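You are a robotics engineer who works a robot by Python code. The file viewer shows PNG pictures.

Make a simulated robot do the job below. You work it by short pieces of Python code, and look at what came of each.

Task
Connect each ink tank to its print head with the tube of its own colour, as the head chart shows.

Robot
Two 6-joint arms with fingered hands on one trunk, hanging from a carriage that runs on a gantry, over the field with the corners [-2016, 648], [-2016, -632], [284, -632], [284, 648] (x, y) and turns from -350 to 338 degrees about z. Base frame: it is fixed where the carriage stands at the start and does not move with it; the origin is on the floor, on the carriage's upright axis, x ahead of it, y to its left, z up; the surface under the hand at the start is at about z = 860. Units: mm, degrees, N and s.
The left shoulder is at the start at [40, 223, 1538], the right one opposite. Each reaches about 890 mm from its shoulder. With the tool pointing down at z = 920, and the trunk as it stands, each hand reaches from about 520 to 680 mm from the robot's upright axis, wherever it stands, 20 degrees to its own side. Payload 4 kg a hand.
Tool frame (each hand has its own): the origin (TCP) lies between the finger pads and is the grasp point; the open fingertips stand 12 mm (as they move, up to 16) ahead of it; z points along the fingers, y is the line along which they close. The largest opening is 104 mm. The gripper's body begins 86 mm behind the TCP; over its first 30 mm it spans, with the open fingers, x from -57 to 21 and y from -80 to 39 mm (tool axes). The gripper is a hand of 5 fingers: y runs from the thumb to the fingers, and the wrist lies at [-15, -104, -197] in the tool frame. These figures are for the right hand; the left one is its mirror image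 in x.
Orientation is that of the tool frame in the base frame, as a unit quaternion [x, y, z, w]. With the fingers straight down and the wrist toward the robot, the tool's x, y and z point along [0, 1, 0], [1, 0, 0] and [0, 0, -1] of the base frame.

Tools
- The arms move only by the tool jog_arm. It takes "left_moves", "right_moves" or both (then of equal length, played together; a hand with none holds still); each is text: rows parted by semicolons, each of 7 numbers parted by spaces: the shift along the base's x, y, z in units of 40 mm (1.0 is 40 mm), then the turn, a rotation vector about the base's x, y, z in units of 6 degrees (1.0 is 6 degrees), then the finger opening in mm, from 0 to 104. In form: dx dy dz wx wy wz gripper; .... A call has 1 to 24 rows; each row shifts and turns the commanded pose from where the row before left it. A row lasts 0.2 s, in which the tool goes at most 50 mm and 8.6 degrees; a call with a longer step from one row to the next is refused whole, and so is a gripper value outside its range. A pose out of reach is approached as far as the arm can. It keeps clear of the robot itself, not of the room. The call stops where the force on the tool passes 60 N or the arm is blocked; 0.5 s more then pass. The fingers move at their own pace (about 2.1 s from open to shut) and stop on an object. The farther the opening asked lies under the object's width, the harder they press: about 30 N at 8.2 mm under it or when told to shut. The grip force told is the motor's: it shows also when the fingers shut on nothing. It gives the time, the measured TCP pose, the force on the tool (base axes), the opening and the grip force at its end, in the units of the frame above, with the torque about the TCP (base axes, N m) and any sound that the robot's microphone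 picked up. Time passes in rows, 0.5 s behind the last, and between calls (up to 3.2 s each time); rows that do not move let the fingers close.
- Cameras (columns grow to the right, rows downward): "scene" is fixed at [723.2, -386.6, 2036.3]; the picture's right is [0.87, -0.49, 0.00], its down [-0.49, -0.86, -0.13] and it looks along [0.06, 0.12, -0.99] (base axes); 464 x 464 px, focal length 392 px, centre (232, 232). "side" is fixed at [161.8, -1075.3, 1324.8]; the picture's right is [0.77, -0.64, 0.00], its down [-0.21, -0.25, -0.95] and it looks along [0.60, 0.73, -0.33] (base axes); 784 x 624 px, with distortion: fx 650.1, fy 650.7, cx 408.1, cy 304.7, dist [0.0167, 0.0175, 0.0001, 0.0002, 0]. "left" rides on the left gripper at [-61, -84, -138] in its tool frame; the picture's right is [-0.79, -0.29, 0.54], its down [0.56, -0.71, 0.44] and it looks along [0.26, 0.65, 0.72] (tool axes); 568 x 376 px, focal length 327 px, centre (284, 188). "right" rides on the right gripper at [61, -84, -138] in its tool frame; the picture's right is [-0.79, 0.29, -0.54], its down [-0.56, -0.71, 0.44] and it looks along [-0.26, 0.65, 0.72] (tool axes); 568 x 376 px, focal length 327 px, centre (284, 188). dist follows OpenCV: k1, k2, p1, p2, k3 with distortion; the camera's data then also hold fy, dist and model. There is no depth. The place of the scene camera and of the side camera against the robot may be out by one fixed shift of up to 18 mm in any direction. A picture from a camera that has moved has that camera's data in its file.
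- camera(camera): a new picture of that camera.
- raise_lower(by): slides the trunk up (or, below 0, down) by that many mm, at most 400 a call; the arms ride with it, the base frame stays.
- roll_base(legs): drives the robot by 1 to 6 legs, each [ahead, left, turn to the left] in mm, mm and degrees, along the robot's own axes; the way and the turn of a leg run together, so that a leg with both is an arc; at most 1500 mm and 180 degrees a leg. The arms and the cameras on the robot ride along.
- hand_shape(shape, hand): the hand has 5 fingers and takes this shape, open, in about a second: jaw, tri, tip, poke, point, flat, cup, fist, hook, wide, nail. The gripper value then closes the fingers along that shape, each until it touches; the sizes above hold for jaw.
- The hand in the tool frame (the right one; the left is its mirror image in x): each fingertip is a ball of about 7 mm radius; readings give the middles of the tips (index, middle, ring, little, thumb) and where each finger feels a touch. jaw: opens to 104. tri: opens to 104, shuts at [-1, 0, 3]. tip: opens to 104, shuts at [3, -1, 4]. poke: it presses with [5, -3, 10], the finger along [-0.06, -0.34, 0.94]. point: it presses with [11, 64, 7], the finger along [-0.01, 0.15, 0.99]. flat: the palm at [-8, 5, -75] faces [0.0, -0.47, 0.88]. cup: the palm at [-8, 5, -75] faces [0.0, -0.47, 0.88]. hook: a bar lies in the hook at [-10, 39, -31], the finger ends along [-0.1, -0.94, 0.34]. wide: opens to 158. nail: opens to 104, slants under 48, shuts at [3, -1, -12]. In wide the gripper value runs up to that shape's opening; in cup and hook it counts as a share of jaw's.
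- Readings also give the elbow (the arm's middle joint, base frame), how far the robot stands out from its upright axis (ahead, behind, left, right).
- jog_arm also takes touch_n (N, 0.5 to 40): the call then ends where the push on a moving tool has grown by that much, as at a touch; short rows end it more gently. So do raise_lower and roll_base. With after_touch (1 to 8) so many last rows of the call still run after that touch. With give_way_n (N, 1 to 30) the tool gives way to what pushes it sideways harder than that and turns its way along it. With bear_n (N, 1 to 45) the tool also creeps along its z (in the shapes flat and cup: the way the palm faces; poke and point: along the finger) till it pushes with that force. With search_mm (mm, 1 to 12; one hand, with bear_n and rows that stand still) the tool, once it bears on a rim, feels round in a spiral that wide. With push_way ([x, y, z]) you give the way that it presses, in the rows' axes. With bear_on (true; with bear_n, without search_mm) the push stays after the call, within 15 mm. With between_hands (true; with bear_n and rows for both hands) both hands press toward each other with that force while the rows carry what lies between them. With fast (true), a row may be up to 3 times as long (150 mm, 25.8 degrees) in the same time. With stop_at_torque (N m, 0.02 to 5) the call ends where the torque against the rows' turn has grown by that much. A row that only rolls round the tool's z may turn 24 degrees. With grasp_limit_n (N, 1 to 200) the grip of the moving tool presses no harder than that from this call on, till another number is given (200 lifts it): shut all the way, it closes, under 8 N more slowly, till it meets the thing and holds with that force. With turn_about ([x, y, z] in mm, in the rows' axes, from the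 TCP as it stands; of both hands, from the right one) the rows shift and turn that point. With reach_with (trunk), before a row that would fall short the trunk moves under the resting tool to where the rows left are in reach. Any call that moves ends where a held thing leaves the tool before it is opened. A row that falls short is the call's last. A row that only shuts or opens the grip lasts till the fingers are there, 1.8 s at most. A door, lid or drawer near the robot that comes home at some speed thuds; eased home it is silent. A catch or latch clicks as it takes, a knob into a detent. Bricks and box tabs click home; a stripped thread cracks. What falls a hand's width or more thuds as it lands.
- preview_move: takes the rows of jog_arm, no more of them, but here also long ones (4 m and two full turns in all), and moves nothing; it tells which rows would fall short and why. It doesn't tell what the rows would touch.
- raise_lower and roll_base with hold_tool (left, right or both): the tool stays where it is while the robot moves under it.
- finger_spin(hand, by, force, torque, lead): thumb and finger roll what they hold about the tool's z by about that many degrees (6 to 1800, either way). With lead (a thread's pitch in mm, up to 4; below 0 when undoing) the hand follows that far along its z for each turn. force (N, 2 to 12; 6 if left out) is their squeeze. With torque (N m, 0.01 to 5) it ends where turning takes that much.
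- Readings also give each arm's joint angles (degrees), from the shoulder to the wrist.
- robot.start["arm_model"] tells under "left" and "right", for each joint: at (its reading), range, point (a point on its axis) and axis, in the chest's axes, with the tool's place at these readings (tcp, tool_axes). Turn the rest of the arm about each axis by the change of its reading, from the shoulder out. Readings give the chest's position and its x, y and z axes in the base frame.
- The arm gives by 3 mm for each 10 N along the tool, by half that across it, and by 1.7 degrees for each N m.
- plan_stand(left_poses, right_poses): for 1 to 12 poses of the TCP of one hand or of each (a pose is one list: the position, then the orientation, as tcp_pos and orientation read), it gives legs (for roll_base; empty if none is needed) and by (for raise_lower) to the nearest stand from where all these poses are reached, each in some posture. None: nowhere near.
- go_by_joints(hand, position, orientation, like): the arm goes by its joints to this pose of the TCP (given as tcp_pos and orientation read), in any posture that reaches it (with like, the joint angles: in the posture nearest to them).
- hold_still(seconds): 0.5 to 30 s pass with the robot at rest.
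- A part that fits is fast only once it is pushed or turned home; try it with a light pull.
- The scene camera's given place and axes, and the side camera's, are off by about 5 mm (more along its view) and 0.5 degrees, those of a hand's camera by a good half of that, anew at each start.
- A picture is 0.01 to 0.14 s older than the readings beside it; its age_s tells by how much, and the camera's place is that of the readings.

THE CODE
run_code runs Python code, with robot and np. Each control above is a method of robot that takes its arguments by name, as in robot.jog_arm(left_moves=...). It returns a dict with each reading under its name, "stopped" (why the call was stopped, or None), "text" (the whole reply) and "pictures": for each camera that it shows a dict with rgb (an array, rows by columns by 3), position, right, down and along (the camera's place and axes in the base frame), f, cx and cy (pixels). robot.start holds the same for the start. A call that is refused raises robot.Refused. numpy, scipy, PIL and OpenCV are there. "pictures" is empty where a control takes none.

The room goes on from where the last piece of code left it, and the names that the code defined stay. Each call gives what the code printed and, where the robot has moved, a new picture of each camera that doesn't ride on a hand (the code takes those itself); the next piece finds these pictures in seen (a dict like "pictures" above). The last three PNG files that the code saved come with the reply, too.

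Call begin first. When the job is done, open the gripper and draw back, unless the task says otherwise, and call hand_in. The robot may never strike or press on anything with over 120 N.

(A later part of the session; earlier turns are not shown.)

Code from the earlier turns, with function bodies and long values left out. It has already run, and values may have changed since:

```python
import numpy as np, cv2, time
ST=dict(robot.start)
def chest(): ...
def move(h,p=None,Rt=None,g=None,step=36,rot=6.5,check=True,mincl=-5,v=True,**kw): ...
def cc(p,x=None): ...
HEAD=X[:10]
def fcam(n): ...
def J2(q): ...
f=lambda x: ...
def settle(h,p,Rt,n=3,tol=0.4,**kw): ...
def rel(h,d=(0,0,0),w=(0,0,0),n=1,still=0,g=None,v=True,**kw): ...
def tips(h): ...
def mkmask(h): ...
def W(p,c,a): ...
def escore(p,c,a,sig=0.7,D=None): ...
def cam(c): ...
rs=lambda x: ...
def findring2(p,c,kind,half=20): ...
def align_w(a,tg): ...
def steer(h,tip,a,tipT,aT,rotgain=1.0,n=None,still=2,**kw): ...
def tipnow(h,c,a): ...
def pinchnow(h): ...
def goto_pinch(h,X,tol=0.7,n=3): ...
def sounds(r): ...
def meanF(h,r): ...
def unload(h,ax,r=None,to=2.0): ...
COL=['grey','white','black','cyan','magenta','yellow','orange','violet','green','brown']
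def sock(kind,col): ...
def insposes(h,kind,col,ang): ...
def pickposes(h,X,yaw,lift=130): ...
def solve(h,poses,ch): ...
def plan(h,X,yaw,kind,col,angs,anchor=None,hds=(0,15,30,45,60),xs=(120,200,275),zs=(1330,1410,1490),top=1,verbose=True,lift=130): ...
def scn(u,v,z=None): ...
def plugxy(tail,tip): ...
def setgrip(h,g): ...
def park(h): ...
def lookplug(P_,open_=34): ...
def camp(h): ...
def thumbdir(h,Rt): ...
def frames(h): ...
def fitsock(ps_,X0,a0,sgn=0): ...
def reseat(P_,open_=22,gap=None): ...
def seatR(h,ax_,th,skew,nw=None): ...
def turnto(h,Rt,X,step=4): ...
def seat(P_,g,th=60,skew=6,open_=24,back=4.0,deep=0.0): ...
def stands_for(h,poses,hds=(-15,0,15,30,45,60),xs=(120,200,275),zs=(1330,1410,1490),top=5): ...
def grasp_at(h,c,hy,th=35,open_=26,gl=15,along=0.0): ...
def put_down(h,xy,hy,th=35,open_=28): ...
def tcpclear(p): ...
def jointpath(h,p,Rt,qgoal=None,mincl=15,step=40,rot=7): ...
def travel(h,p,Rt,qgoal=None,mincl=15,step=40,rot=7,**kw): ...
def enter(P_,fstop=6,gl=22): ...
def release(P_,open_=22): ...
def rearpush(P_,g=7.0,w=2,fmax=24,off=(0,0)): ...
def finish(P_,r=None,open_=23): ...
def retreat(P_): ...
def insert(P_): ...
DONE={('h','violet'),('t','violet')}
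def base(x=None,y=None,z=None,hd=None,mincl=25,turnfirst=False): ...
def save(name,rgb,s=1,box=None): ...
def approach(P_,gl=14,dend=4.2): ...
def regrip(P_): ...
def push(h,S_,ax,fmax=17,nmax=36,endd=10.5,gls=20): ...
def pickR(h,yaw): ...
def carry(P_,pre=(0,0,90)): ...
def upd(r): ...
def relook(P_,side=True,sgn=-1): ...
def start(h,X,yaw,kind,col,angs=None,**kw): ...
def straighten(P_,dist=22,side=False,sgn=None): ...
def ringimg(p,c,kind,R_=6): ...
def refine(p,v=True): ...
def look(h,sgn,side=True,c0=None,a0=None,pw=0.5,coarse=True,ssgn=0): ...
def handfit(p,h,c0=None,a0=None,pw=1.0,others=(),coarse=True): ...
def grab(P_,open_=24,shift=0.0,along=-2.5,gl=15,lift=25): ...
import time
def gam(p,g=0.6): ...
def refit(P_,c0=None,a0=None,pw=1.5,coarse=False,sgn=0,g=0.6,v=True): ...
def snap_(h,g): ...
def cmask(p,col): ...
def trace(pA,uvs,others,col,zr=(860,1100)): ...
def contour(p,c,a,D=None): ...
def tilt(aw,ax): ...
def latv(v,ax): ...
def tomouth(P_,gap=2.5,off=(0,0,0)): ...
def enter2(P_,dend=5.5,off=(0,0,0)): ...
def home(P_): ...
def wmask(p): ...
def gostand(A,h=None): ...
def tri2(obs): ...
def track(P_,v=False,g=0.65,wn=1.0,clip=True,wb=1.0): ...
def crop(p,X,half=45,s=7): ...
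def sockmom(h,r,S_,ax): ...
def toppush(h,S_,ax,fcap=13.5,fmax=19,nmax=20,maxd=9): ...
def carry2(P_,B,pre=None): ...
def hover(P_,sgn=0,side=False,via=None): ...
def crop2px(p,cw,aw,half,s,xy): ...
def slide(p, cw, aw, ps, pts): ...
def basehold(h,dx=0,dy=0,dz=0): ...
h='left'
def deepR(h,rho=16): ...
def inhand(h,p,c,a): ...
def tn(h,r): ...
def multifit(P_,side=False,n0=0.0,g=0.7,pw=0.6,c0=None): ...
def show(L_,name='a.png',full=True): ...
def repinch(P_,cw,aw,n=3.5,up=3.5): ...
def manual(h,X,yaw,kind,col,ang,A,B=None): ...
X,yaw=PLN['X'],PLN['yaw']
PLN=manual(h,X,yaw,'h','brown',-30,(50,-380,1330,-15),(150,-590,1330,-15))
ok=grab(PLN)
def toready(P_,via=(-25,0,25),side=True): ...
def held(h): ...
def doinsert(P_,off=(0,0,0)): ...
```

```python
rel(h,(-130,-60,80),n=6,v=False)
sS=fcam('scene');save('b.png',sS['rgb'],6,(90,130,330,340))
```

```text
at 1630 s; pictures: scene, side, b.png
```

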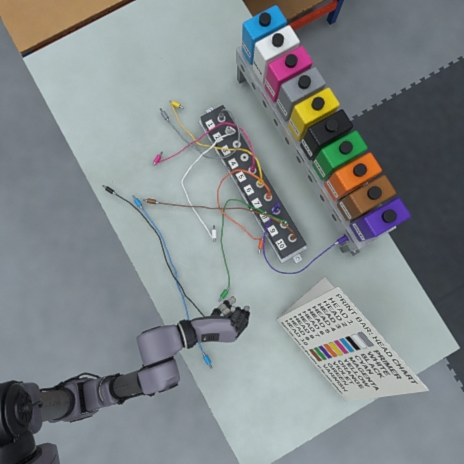

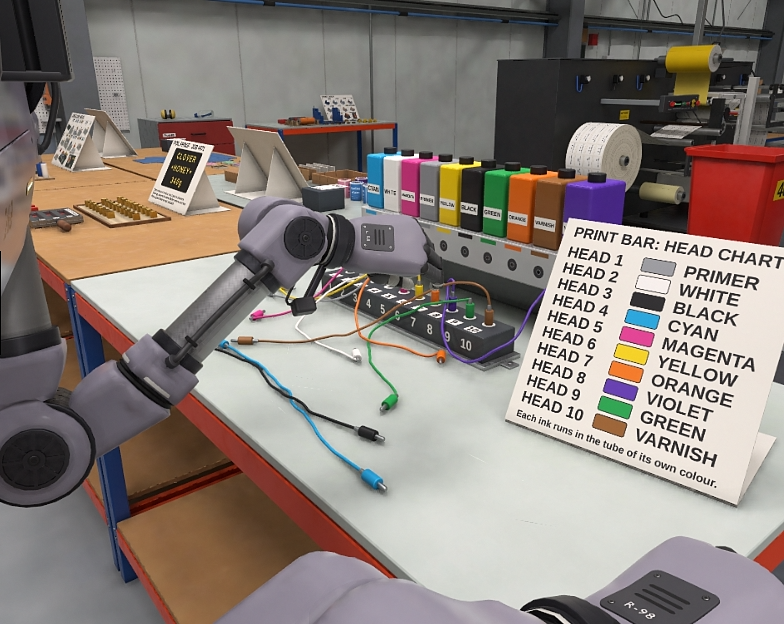

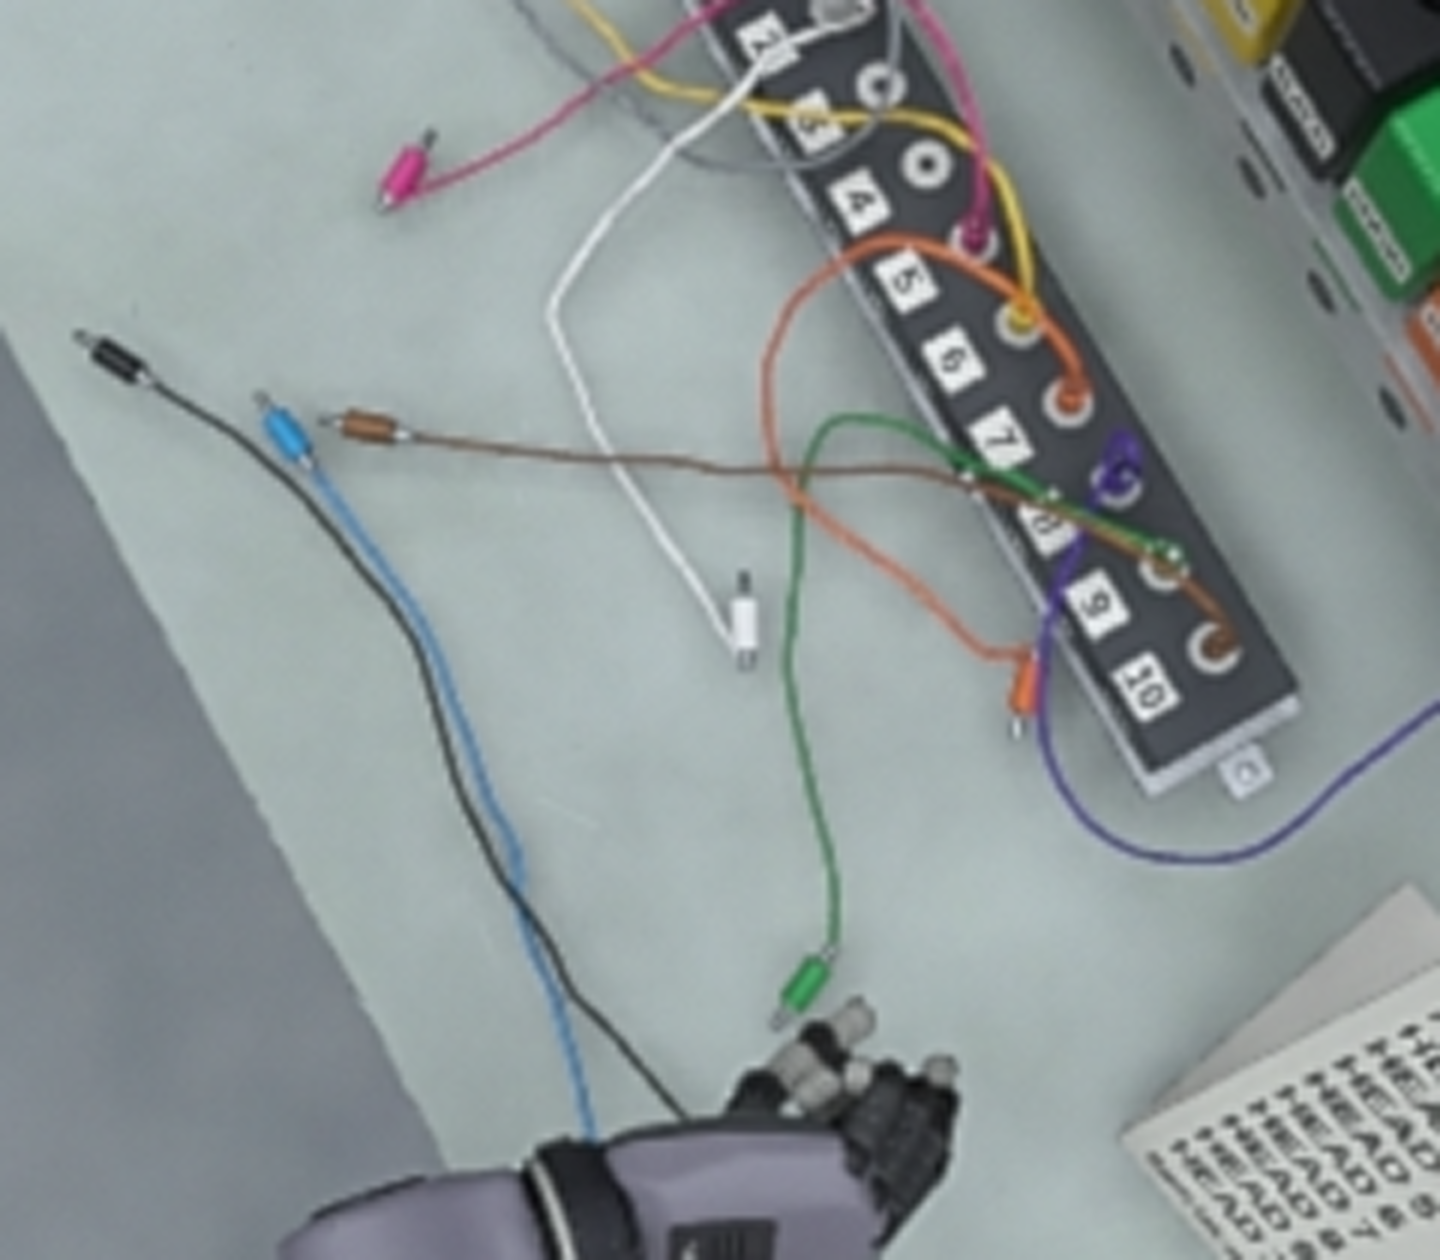

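```python
X,yaw=plugxy((90+370/6,130+427/6),(90+322/6,130+421/6));print(X,yaw)
anc=HEAD[COL.index('brown')]+[0,0,40]
t0=time.time()
oL=plan('left',X,yaw-360,'t','brown',(45,55,35),anchor=anc,hds=(0,15,30,45),xs=(50,120,200,275),zs=(1410,1490),top=2)
oR=plan('right',X,yaw,'t','brown',(40,30,50),anchor=anc,hds=(0,15,30,45),xs=(50,120,200,275),zs=(1410,1490),top=2)
print(time.time()-t0)
```

```text
[628.86 -61.11 867.3 ] 143.10946047353855
66.6 right A [ 275.    0. 1490.   15.] yB -75 ang 40 [-11.   5.  94.  47. -67. -23.] [ 40.  19.  41.  12. -64. 124.] {'ok': True, 'm': 24, 'cl': 135, 'sm': 79, 'j2': 11, 'q': array([ 11.,  29.,  97.,  22., -91., 140.])} {'table': (119, 17), 'bar': (67, 17), 'rack': (23, 19), 'tanks': (10, 18), 'cam': (708, 1), 'bench2': (903, 12), 'chart': (57, 10)}
66.1 right A [ 275.   75. 1490.   15.] yB -75 ang 40 [-14.  17.  94.  60. -65. -24.] [ 40.  19.  41.  12. -64. 124.] {'ok': True, 'm': 24, 'cl': 135, 'sm': 72, 'j2': 29, 'q': array([ 11.,  29.,  97.,  22., -91., 140.])} {'table': (119, 17), 'bar': (67, 17), 'rack': (23, 19), 'tanks': (10, 18), 'cam': (708, 1), 'bench2': (903, 12), 'chart': (57, 10)}
16.403761863708496
at 1630 s; pictures: none, as the robot has not moved
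```

```python
PLN=oR[0];h='right'
gostand(PLN['A'],h);lookplug(PLN)
ok=grab(PLN);print(ok)
```

```text
left p [ 627.9 -411.8 1007.8] F [0.3, -0.9, -0.1] w 24.2 gf 0.1 q [-30.  17. 138.   0. -36.  -1.] | stop: None []
stand [ 266.5  -19.3 1331.4  -15.5]
stand [ 266.5  -19.  1490.   -15.5]
stand [ 266.2  -14.9 1490.    15.4]
right p [659.9 -84.1 993. ] F [-0.2, 0.1, 0.3] w 33.8 gf 0.0 q [-10.  11. 114.  48. -81.  -5.] | stop: None []
plug [627.26 -59.02 867.3 ] 139.0 0.58
touch at [-2.15  0.49  0.77] [-1.34  0.29  3.58] [[3.2, 18.9, 12.4], None, None, None, None]
right p [633.1 -64.7 870.8] F [-1.51, 0.24, 4.95] w 7.6 gf 15.2 q [-11.   3.  94.  44. -65. -19.] | stop: None ['right_touch: [[4.5, 4.6, 4.9], -, -, -, [-1.3, -10.6, 5.7]]']
right p [633.  -65.  894.5] F [-0.16, 0.13, 0.05] w 7.4 gf 6.7 q [-12.   3.  99.  43. -68. -16.] | stop: None ['right_touch: [[4.3, 5.6, 4.5], -, -, -, [-0.4, -9.2, 5.2]]']
[6.5, 10.1, 5.1] [-0.2, -12.7, 3.1] []
handfit c(a,b,n)=[ 1.99 -0.13  3.71] ang(b,n)=[-5.25  0.96] tip=[29.56 -2.67  4.18] s=0.375
True
at 1655 s; pictures: scene, side, a.png, c.png
```

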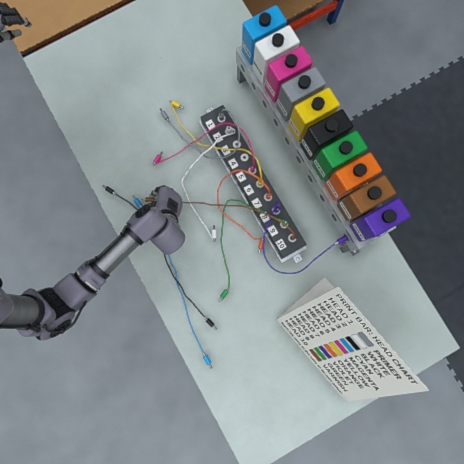

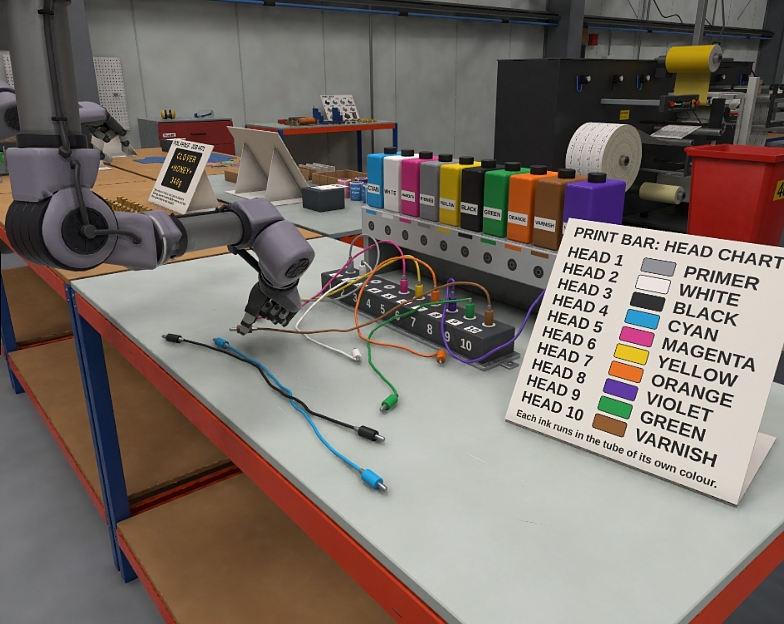

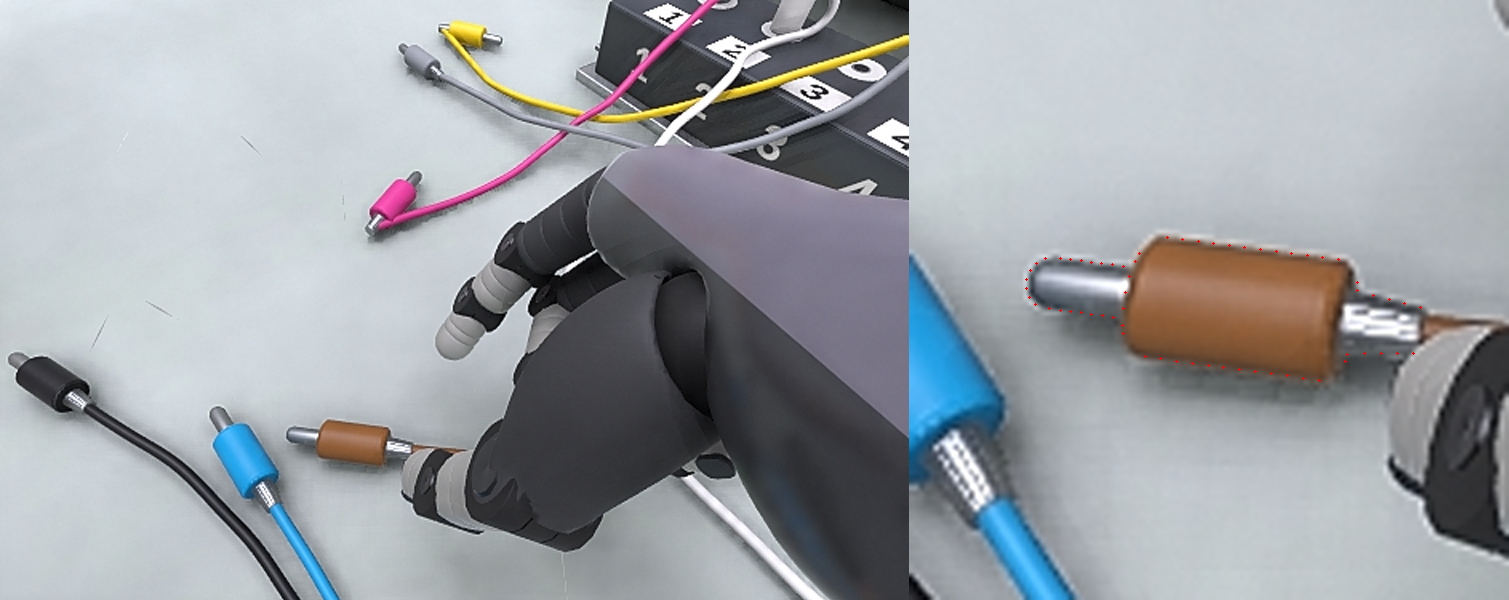

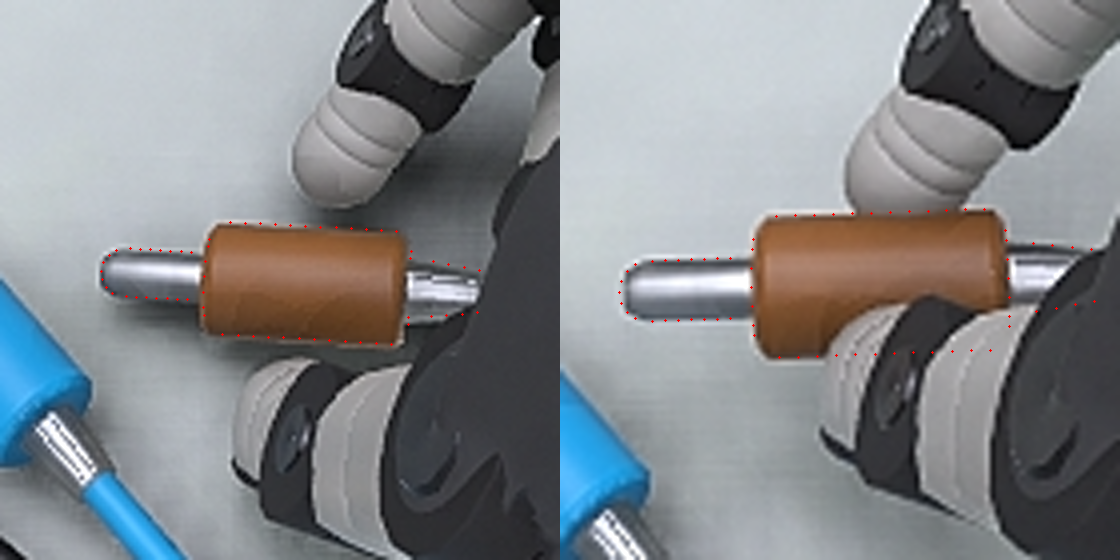

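```python
rel(h,(70,-60,130),n=8,v=False)
base(y=-75)
L=toready(PLN,via=(-5,0,0),side=False)
```

```text
stand [ 268.   -76.1 1490.9   15.7]
right p [ 906.1 -377.8 1076.2] F [-1.1, 1.6, -0.4] w 8.0 gf 6.8 q [ 12.  29.  96.  22. -91. 140.] | stop: None ['right_touch: [[3.0, 5.2, 4.4], -, -, -, [0.8, -7.5, 5.4]]']
right p [ 977.6 -378.3  989.7] F [-0.22, -0.01, -0.09] w 8.2 gf 7.1 q [ 27.  21.  60.  15. -72. 129.] | stop: None ['right_touch: [[3.9, 4.1, 5.0], -, -, -, [1.0, -7.6, 5.0]]']
alts(n,tilt,s) [(np.float64(3.0), np.float64(-2.8), np.float64(0.444)), (np.float64(3.1), np.float64(-2.7), np.float64(0.444)), (np.float64(3.1), np.float64(-2.7), np.float64(0.444)), (np.float64(3.1), np.float64(-15.6), np.float64(0.426))]
inhand [ 2.24 -1.07  3.04] [ 0.14 -2.77]
[1.7, 2.4] tip-S [-31.44   2.66  -1.26] [ 1.   -0.03  0.03]
at 1671 s; pictures: scene, side, a.png
```

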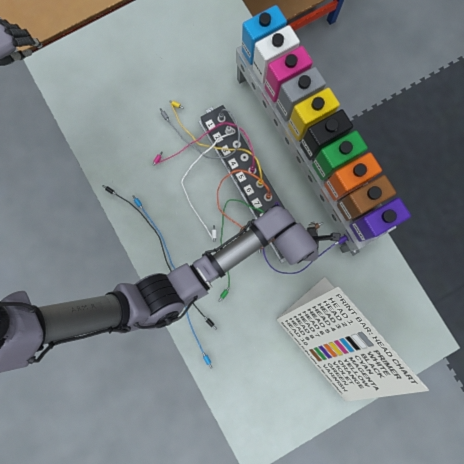

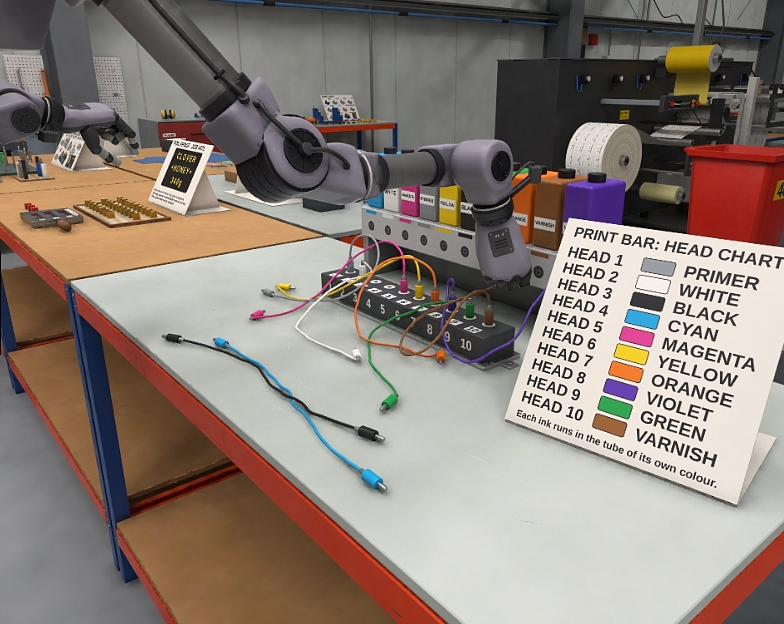

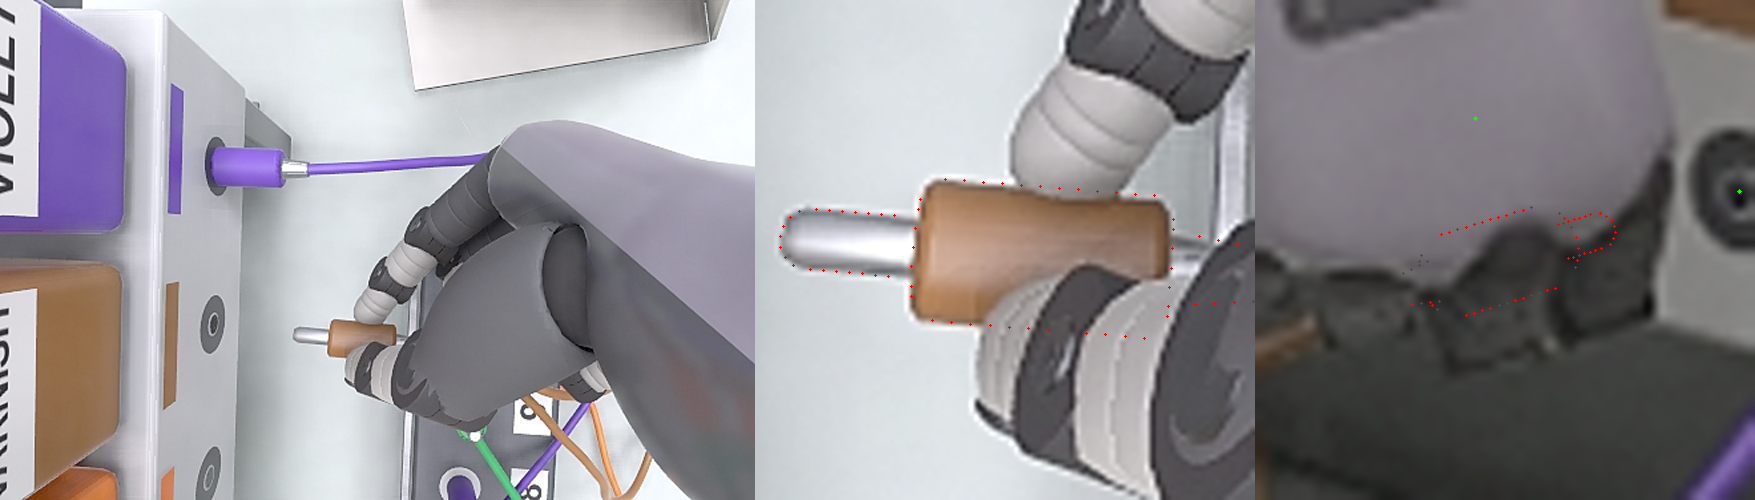

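```python
doinsert(PLN)
```

```text
mouth: ball off [ 0.    0.2  -0.23] gap 3.2 axis [ 1.   -0.02  0.02] tilt 1.7 s 0.44
inhand [ 2.27 -1.04  3.09] [-0.11 -3.64] [2.5, 2.9] 6.7
right p [1016.5 -381.5  992.8] F [-0.4, 0.2, -0.7] w 0.0 gf 9.0 q [ 40.  20.  40.  13. -66. 122.] | stop: stopped in row 2 (right hand): the held thing left the tool; the commanded pose is now the measured one ['heard: thud', 'stopped in row 2 (right hand): the held thing left the tool; the commanded pose is now the measured one']
[-0.8 -0.3 l[0.1 0.5] t1] [1.7 -0.1 l[0.4 0.2] t2] [2.4 -0.0 l[0.2 0.3] t3] [3.5 0.0 l[ 0.1 -0.4] t3] [4.4 1.3 l[ 0.1 -0.1] t4] [5.1 2.0 l[-0.2 -0.3] t2] [5.1 2.7 l[-0.6  0.2] t1] [4.8 0.4 l[ 0.2 -0.5] t8] MISSED ball [ 1.69 -1.55 -0.98] axis [ 0.99 -0.12 -0.09] [-0.41  0.25 -0.53]
at 1688 s; pictures: scene, side, a.png, b.png
```

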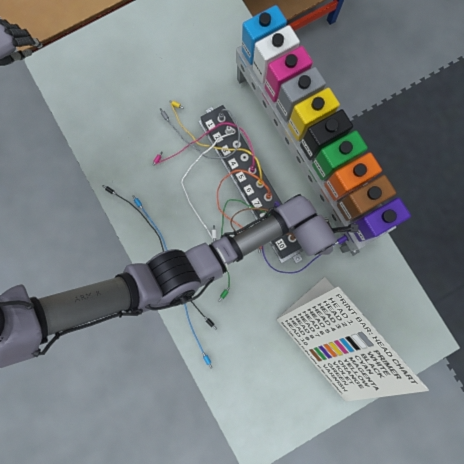

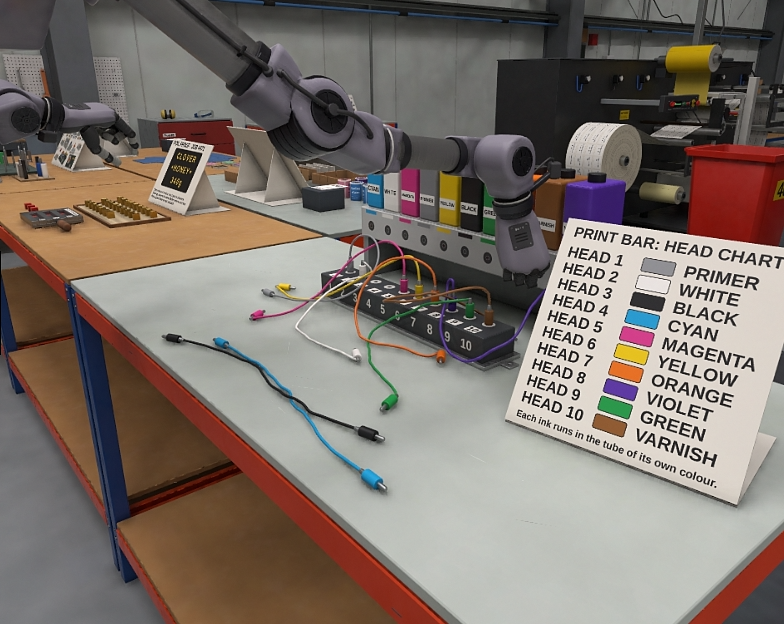

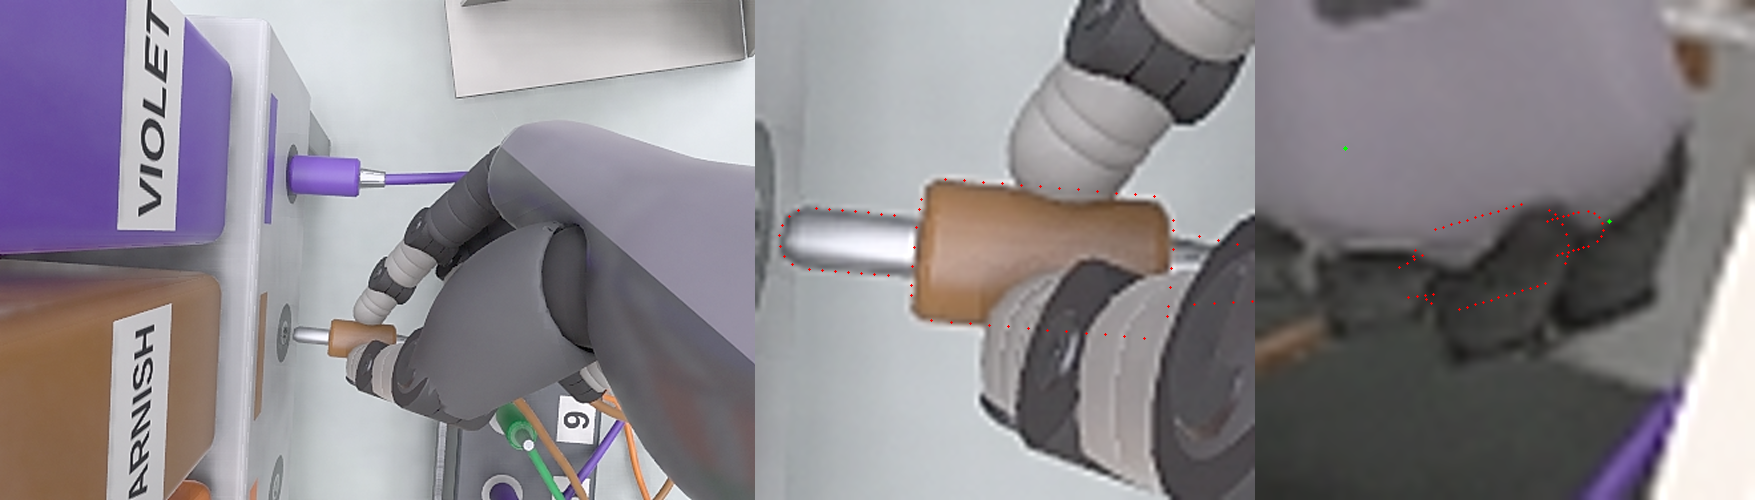

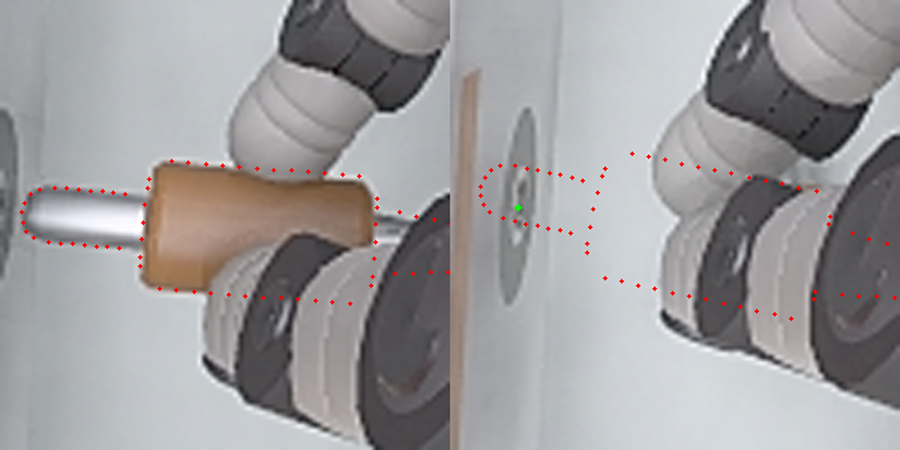

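```python
rel(h,(-30,0,25),n=4,v=False,g=26);rel(h,(-50,30,70),n=5,still=1)
save('a.png',gam(cc(cam(h)),.8)['rgb'],2)
rel(h,(-150,60,40),n=6,still=1)
sS=fcam('scene');save('b.png',sS['rgb'],7,(190,140,370,300))
```

```text
right p [ 935.3 -351.1 1088. ] F [0.3, 0.3, 0.3] w 25.2 gf 0.1 q [ 21.  24.  89.  18. -94. 136.] | stop: None []
right p [ 785.2 -293.  1127.4] F [-0.7, 0.3, 0.2] w 25.2 gf 0.0 q [   2.   17.  126.   12. -112.  145.] | stop: None []
at 1693 s; pictures: scene, side, a.png, b.png
```

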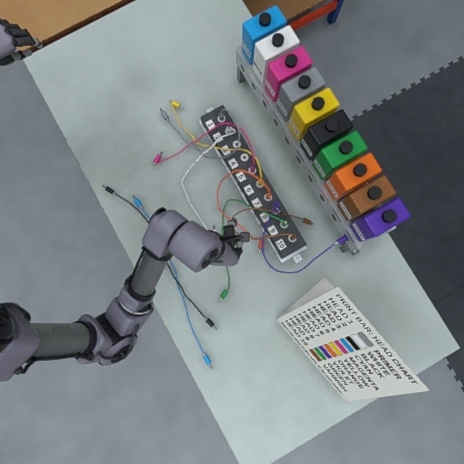

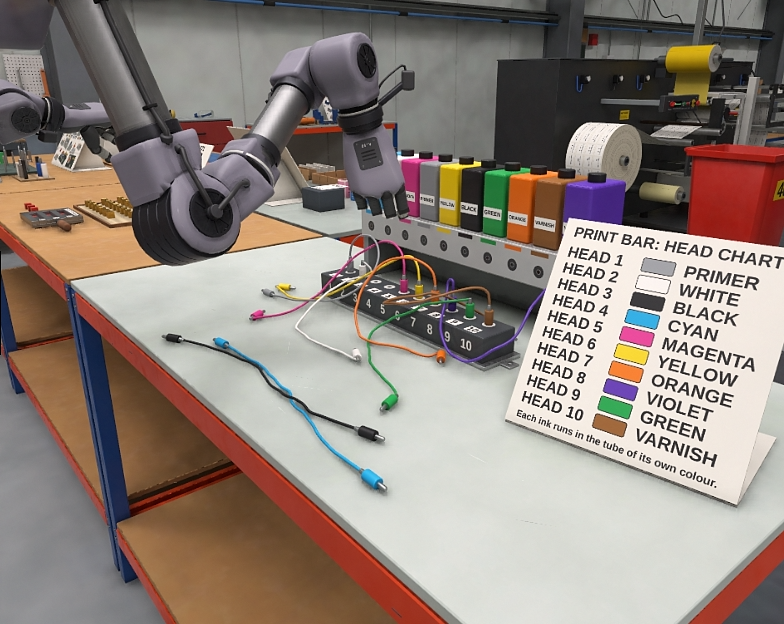

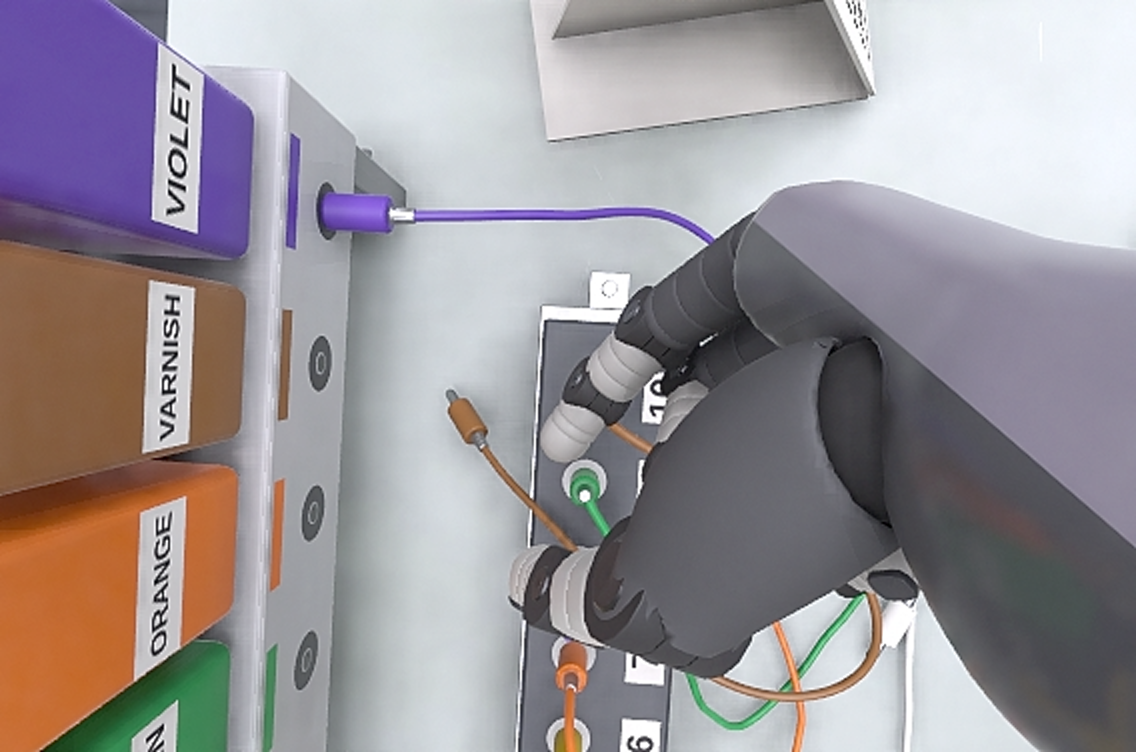

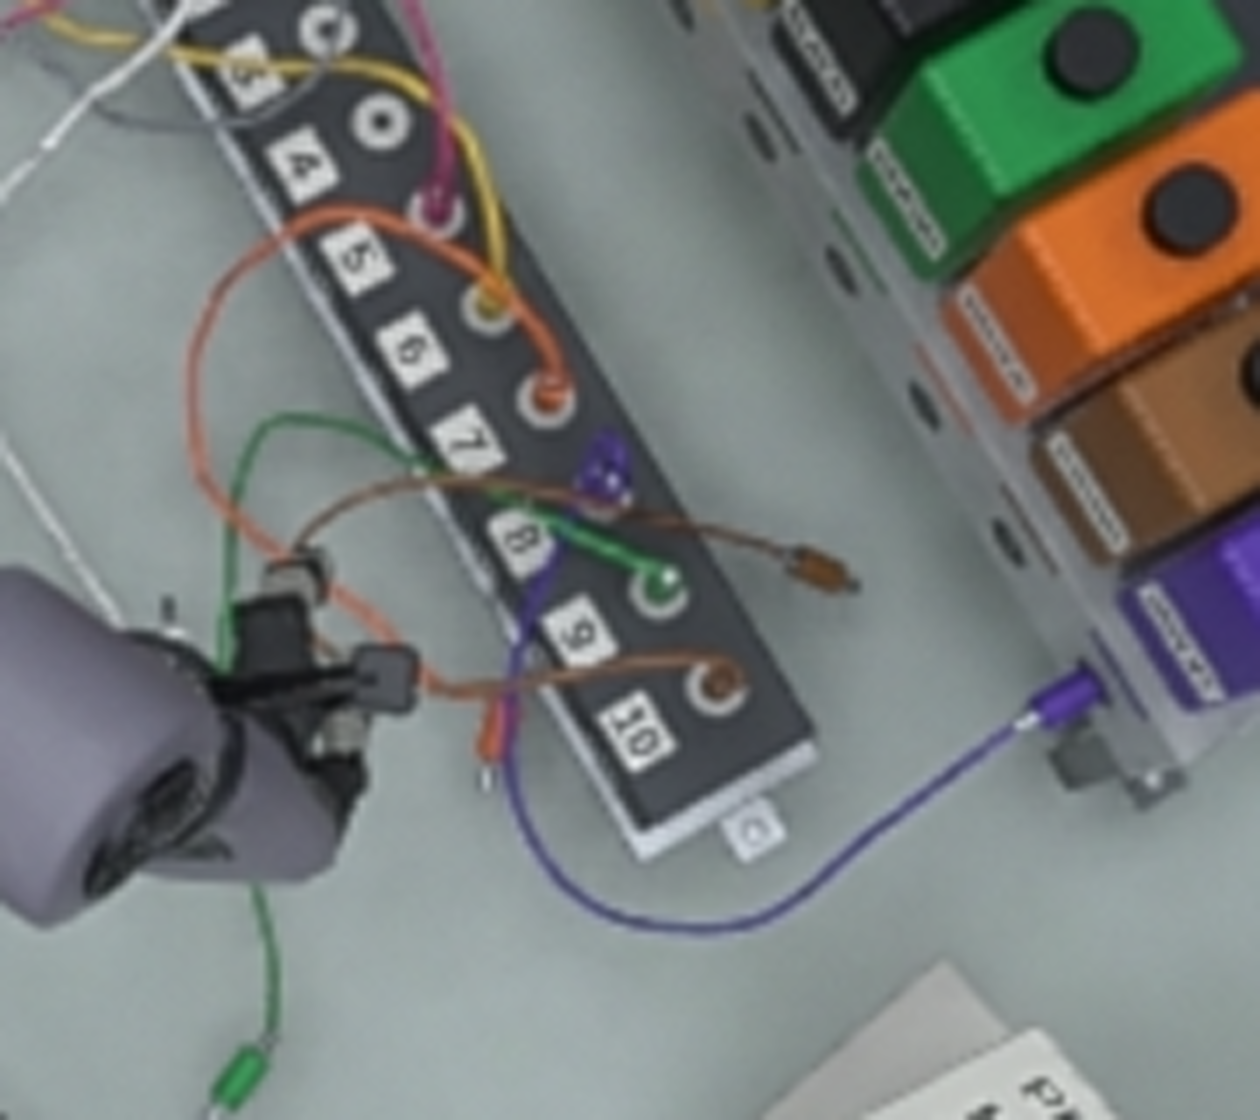

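```python
import time, inspect
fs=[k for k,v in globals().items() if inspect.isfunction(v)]
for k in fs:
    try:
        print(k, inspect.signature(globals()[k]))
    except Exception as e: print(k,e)
print(DONE)
from PIL import Image
s=robot.camera(camera='side'); 
print(s.keys())
Image.fromarray(s['pictures']['side']['rgb']).save('a.png')
s=robot.camera(camera='scene'); 
Image.fromarray(s['pictures']['scene']['rgb']).resize((1160,1160),Image.LANCZOS).save('b.png')
s=robot.camera(camera='right'); 
Image.fromarray(s['pictures']['right']['rgb']).resize((1136,752),Image.LANCZOS).save('c.png')
```

```text
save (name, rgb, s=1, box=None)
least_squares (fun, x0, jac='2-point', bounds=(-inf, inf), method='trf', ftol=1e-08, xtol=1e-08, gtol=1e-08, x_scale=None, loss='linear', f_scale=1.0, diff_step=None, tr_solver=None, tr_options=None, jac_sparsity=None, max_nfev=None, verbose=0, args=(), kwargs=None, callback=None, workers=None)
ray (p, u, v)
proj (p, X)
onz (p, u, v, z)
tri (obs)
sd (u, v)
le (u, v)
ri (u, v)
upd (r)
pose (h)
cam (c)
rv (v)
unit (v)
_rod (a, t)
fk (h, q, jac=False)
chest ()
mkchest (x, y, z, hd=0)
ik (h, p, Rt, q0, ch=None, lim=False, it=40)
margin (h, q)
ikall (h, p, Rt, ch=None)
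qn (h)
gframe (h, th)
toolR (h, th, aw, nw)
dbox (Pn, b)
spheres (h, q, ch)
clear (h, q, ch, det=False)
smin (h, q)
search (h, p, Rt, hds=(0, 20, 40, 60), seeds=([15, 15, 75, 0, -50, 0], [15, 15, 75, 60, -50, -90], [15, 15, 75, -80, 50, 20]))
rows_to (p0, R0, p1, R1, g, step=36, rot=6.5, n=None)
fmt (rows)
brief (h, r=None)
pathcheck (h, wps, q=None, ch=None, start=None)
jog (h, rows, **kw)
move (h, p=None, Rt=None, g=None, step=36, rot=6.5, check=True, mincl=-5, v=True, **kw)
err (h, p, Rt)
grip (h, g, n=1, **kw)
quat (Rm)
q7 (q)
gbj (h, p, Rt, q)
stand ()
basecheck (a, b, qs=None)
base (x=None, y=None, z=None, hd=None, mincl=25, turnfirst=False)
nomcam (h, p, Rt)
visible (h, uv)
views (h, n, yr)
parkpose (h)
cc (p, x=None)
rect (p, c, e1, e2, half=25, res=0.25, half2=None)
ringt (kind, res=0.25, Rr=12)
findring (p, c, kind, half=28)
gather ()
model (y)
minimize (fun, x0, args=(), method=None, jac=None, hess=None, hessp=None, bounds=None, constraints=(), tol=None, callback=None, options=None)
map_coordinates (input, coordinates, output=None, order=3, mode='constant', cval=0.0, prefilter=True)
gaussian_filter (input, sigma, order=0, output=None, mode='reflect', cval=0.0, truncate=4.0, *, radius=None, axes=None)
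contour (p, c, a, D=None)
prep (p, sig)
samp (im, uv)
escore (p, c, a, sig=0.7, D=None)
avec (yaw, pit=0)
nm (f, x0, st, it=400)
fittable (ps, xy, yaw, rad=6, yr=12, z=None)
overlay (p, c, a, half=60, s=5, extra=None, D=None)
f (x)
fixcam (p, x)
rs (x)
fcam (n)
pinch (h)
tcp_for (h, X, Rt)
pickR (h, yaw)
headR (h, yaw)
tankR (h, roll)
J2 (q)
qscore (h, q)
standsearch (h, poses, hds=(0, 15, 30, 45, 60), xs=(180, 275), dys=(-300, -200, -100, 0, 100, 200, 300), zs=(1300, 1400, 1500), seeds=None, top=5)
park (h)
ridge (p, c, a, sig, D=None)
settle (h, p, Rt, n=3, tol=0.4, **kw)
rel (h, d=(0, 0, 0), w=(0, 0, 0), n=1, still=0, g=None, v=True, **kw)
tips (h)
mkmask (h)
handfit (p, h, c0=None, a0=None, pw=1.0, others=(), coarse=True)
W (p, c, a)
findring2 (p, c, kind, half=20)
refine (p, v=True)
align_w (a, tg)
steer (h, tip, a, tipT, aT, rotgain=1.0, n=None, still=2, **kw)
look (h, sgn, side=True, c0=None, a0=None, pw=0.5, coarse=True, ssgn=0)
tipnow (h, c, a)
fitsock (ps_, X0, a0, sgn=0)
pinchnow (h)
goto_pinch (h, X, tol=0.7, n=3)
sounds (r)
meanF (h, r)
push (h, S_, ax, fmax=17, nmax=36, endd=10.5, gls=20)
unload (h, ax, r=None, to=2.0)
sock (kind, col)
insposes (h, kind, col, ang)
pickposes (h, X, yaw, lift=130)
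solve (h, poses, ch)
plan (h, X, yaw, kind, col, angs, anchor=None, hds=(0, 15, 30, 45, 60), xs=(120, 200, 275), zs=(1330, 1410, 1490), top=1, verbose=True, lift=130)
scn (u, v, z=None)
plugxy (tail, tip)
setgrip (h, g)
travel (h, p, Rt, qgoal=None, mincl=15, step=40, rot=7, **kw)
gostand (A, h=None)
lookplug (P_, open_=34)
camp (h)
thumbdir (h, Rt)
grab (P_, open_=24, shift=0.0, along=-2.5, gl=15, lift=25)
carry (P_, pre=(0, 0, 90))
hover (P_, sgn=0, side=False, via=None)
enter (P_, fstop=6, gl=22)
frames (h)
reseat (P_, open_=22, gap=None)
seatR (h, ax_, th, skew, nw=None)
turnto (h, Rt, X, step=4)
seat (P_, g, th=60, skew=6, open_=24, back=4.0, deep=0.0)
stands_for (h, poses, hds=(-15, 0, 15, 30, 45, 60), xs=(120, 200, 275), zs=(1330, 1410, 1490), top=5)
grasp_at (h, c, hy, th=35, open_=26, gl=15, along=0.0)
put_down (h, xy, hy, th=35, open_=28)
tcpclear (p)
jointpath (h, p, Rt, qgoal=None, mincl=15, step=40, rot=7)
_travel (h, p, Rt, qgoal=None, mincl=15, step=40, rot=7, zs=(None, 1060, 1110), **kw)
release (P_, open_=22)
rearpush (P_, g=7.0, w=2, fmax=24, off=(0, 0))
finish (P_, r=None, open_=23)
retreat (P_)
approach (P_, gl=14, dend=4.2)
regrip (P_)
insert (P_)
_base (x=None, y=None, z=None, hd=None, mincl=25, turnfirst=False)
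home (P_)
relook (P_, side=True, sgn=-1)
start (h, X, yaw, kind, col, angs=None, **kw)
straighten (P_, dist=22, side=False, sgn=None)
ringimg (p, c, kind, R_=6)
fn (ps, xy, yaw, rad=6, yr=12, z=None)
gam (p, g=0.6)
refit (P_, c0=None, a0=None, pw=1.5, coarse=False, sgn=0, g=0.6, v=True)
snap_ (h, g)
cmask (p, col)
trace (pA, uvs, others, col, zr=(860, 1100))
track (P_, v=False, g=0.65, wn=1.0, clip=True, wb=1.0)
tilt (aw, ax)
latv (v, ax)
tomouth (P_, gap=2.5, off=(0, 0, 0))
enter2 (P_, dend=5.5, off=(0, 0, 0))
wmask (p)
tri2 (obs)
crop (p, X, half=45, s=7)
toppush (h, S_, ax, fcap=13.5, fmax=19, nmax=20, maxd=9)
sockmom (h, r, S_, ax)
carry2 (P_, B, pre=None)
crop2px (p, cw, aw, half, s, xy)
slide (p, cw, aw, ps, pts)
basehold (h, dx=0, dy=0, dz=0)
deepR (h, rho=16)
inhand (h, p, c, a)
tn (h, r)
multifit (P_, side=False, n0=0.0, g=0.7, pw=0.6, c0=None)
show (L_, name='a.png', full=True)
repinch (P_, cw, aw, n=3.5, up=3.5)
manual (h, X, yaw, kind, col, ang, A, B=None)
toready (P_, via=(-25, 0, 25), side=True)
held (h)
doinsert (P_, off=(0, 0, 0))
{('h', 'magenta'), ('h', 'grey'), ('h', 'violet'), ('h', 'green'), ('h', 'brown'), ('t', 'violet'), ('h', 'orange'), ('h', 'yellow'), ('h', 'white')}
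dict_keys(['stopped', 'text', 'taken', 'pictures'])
at 1693 s; pictures: a.png, b.png, c.png
```

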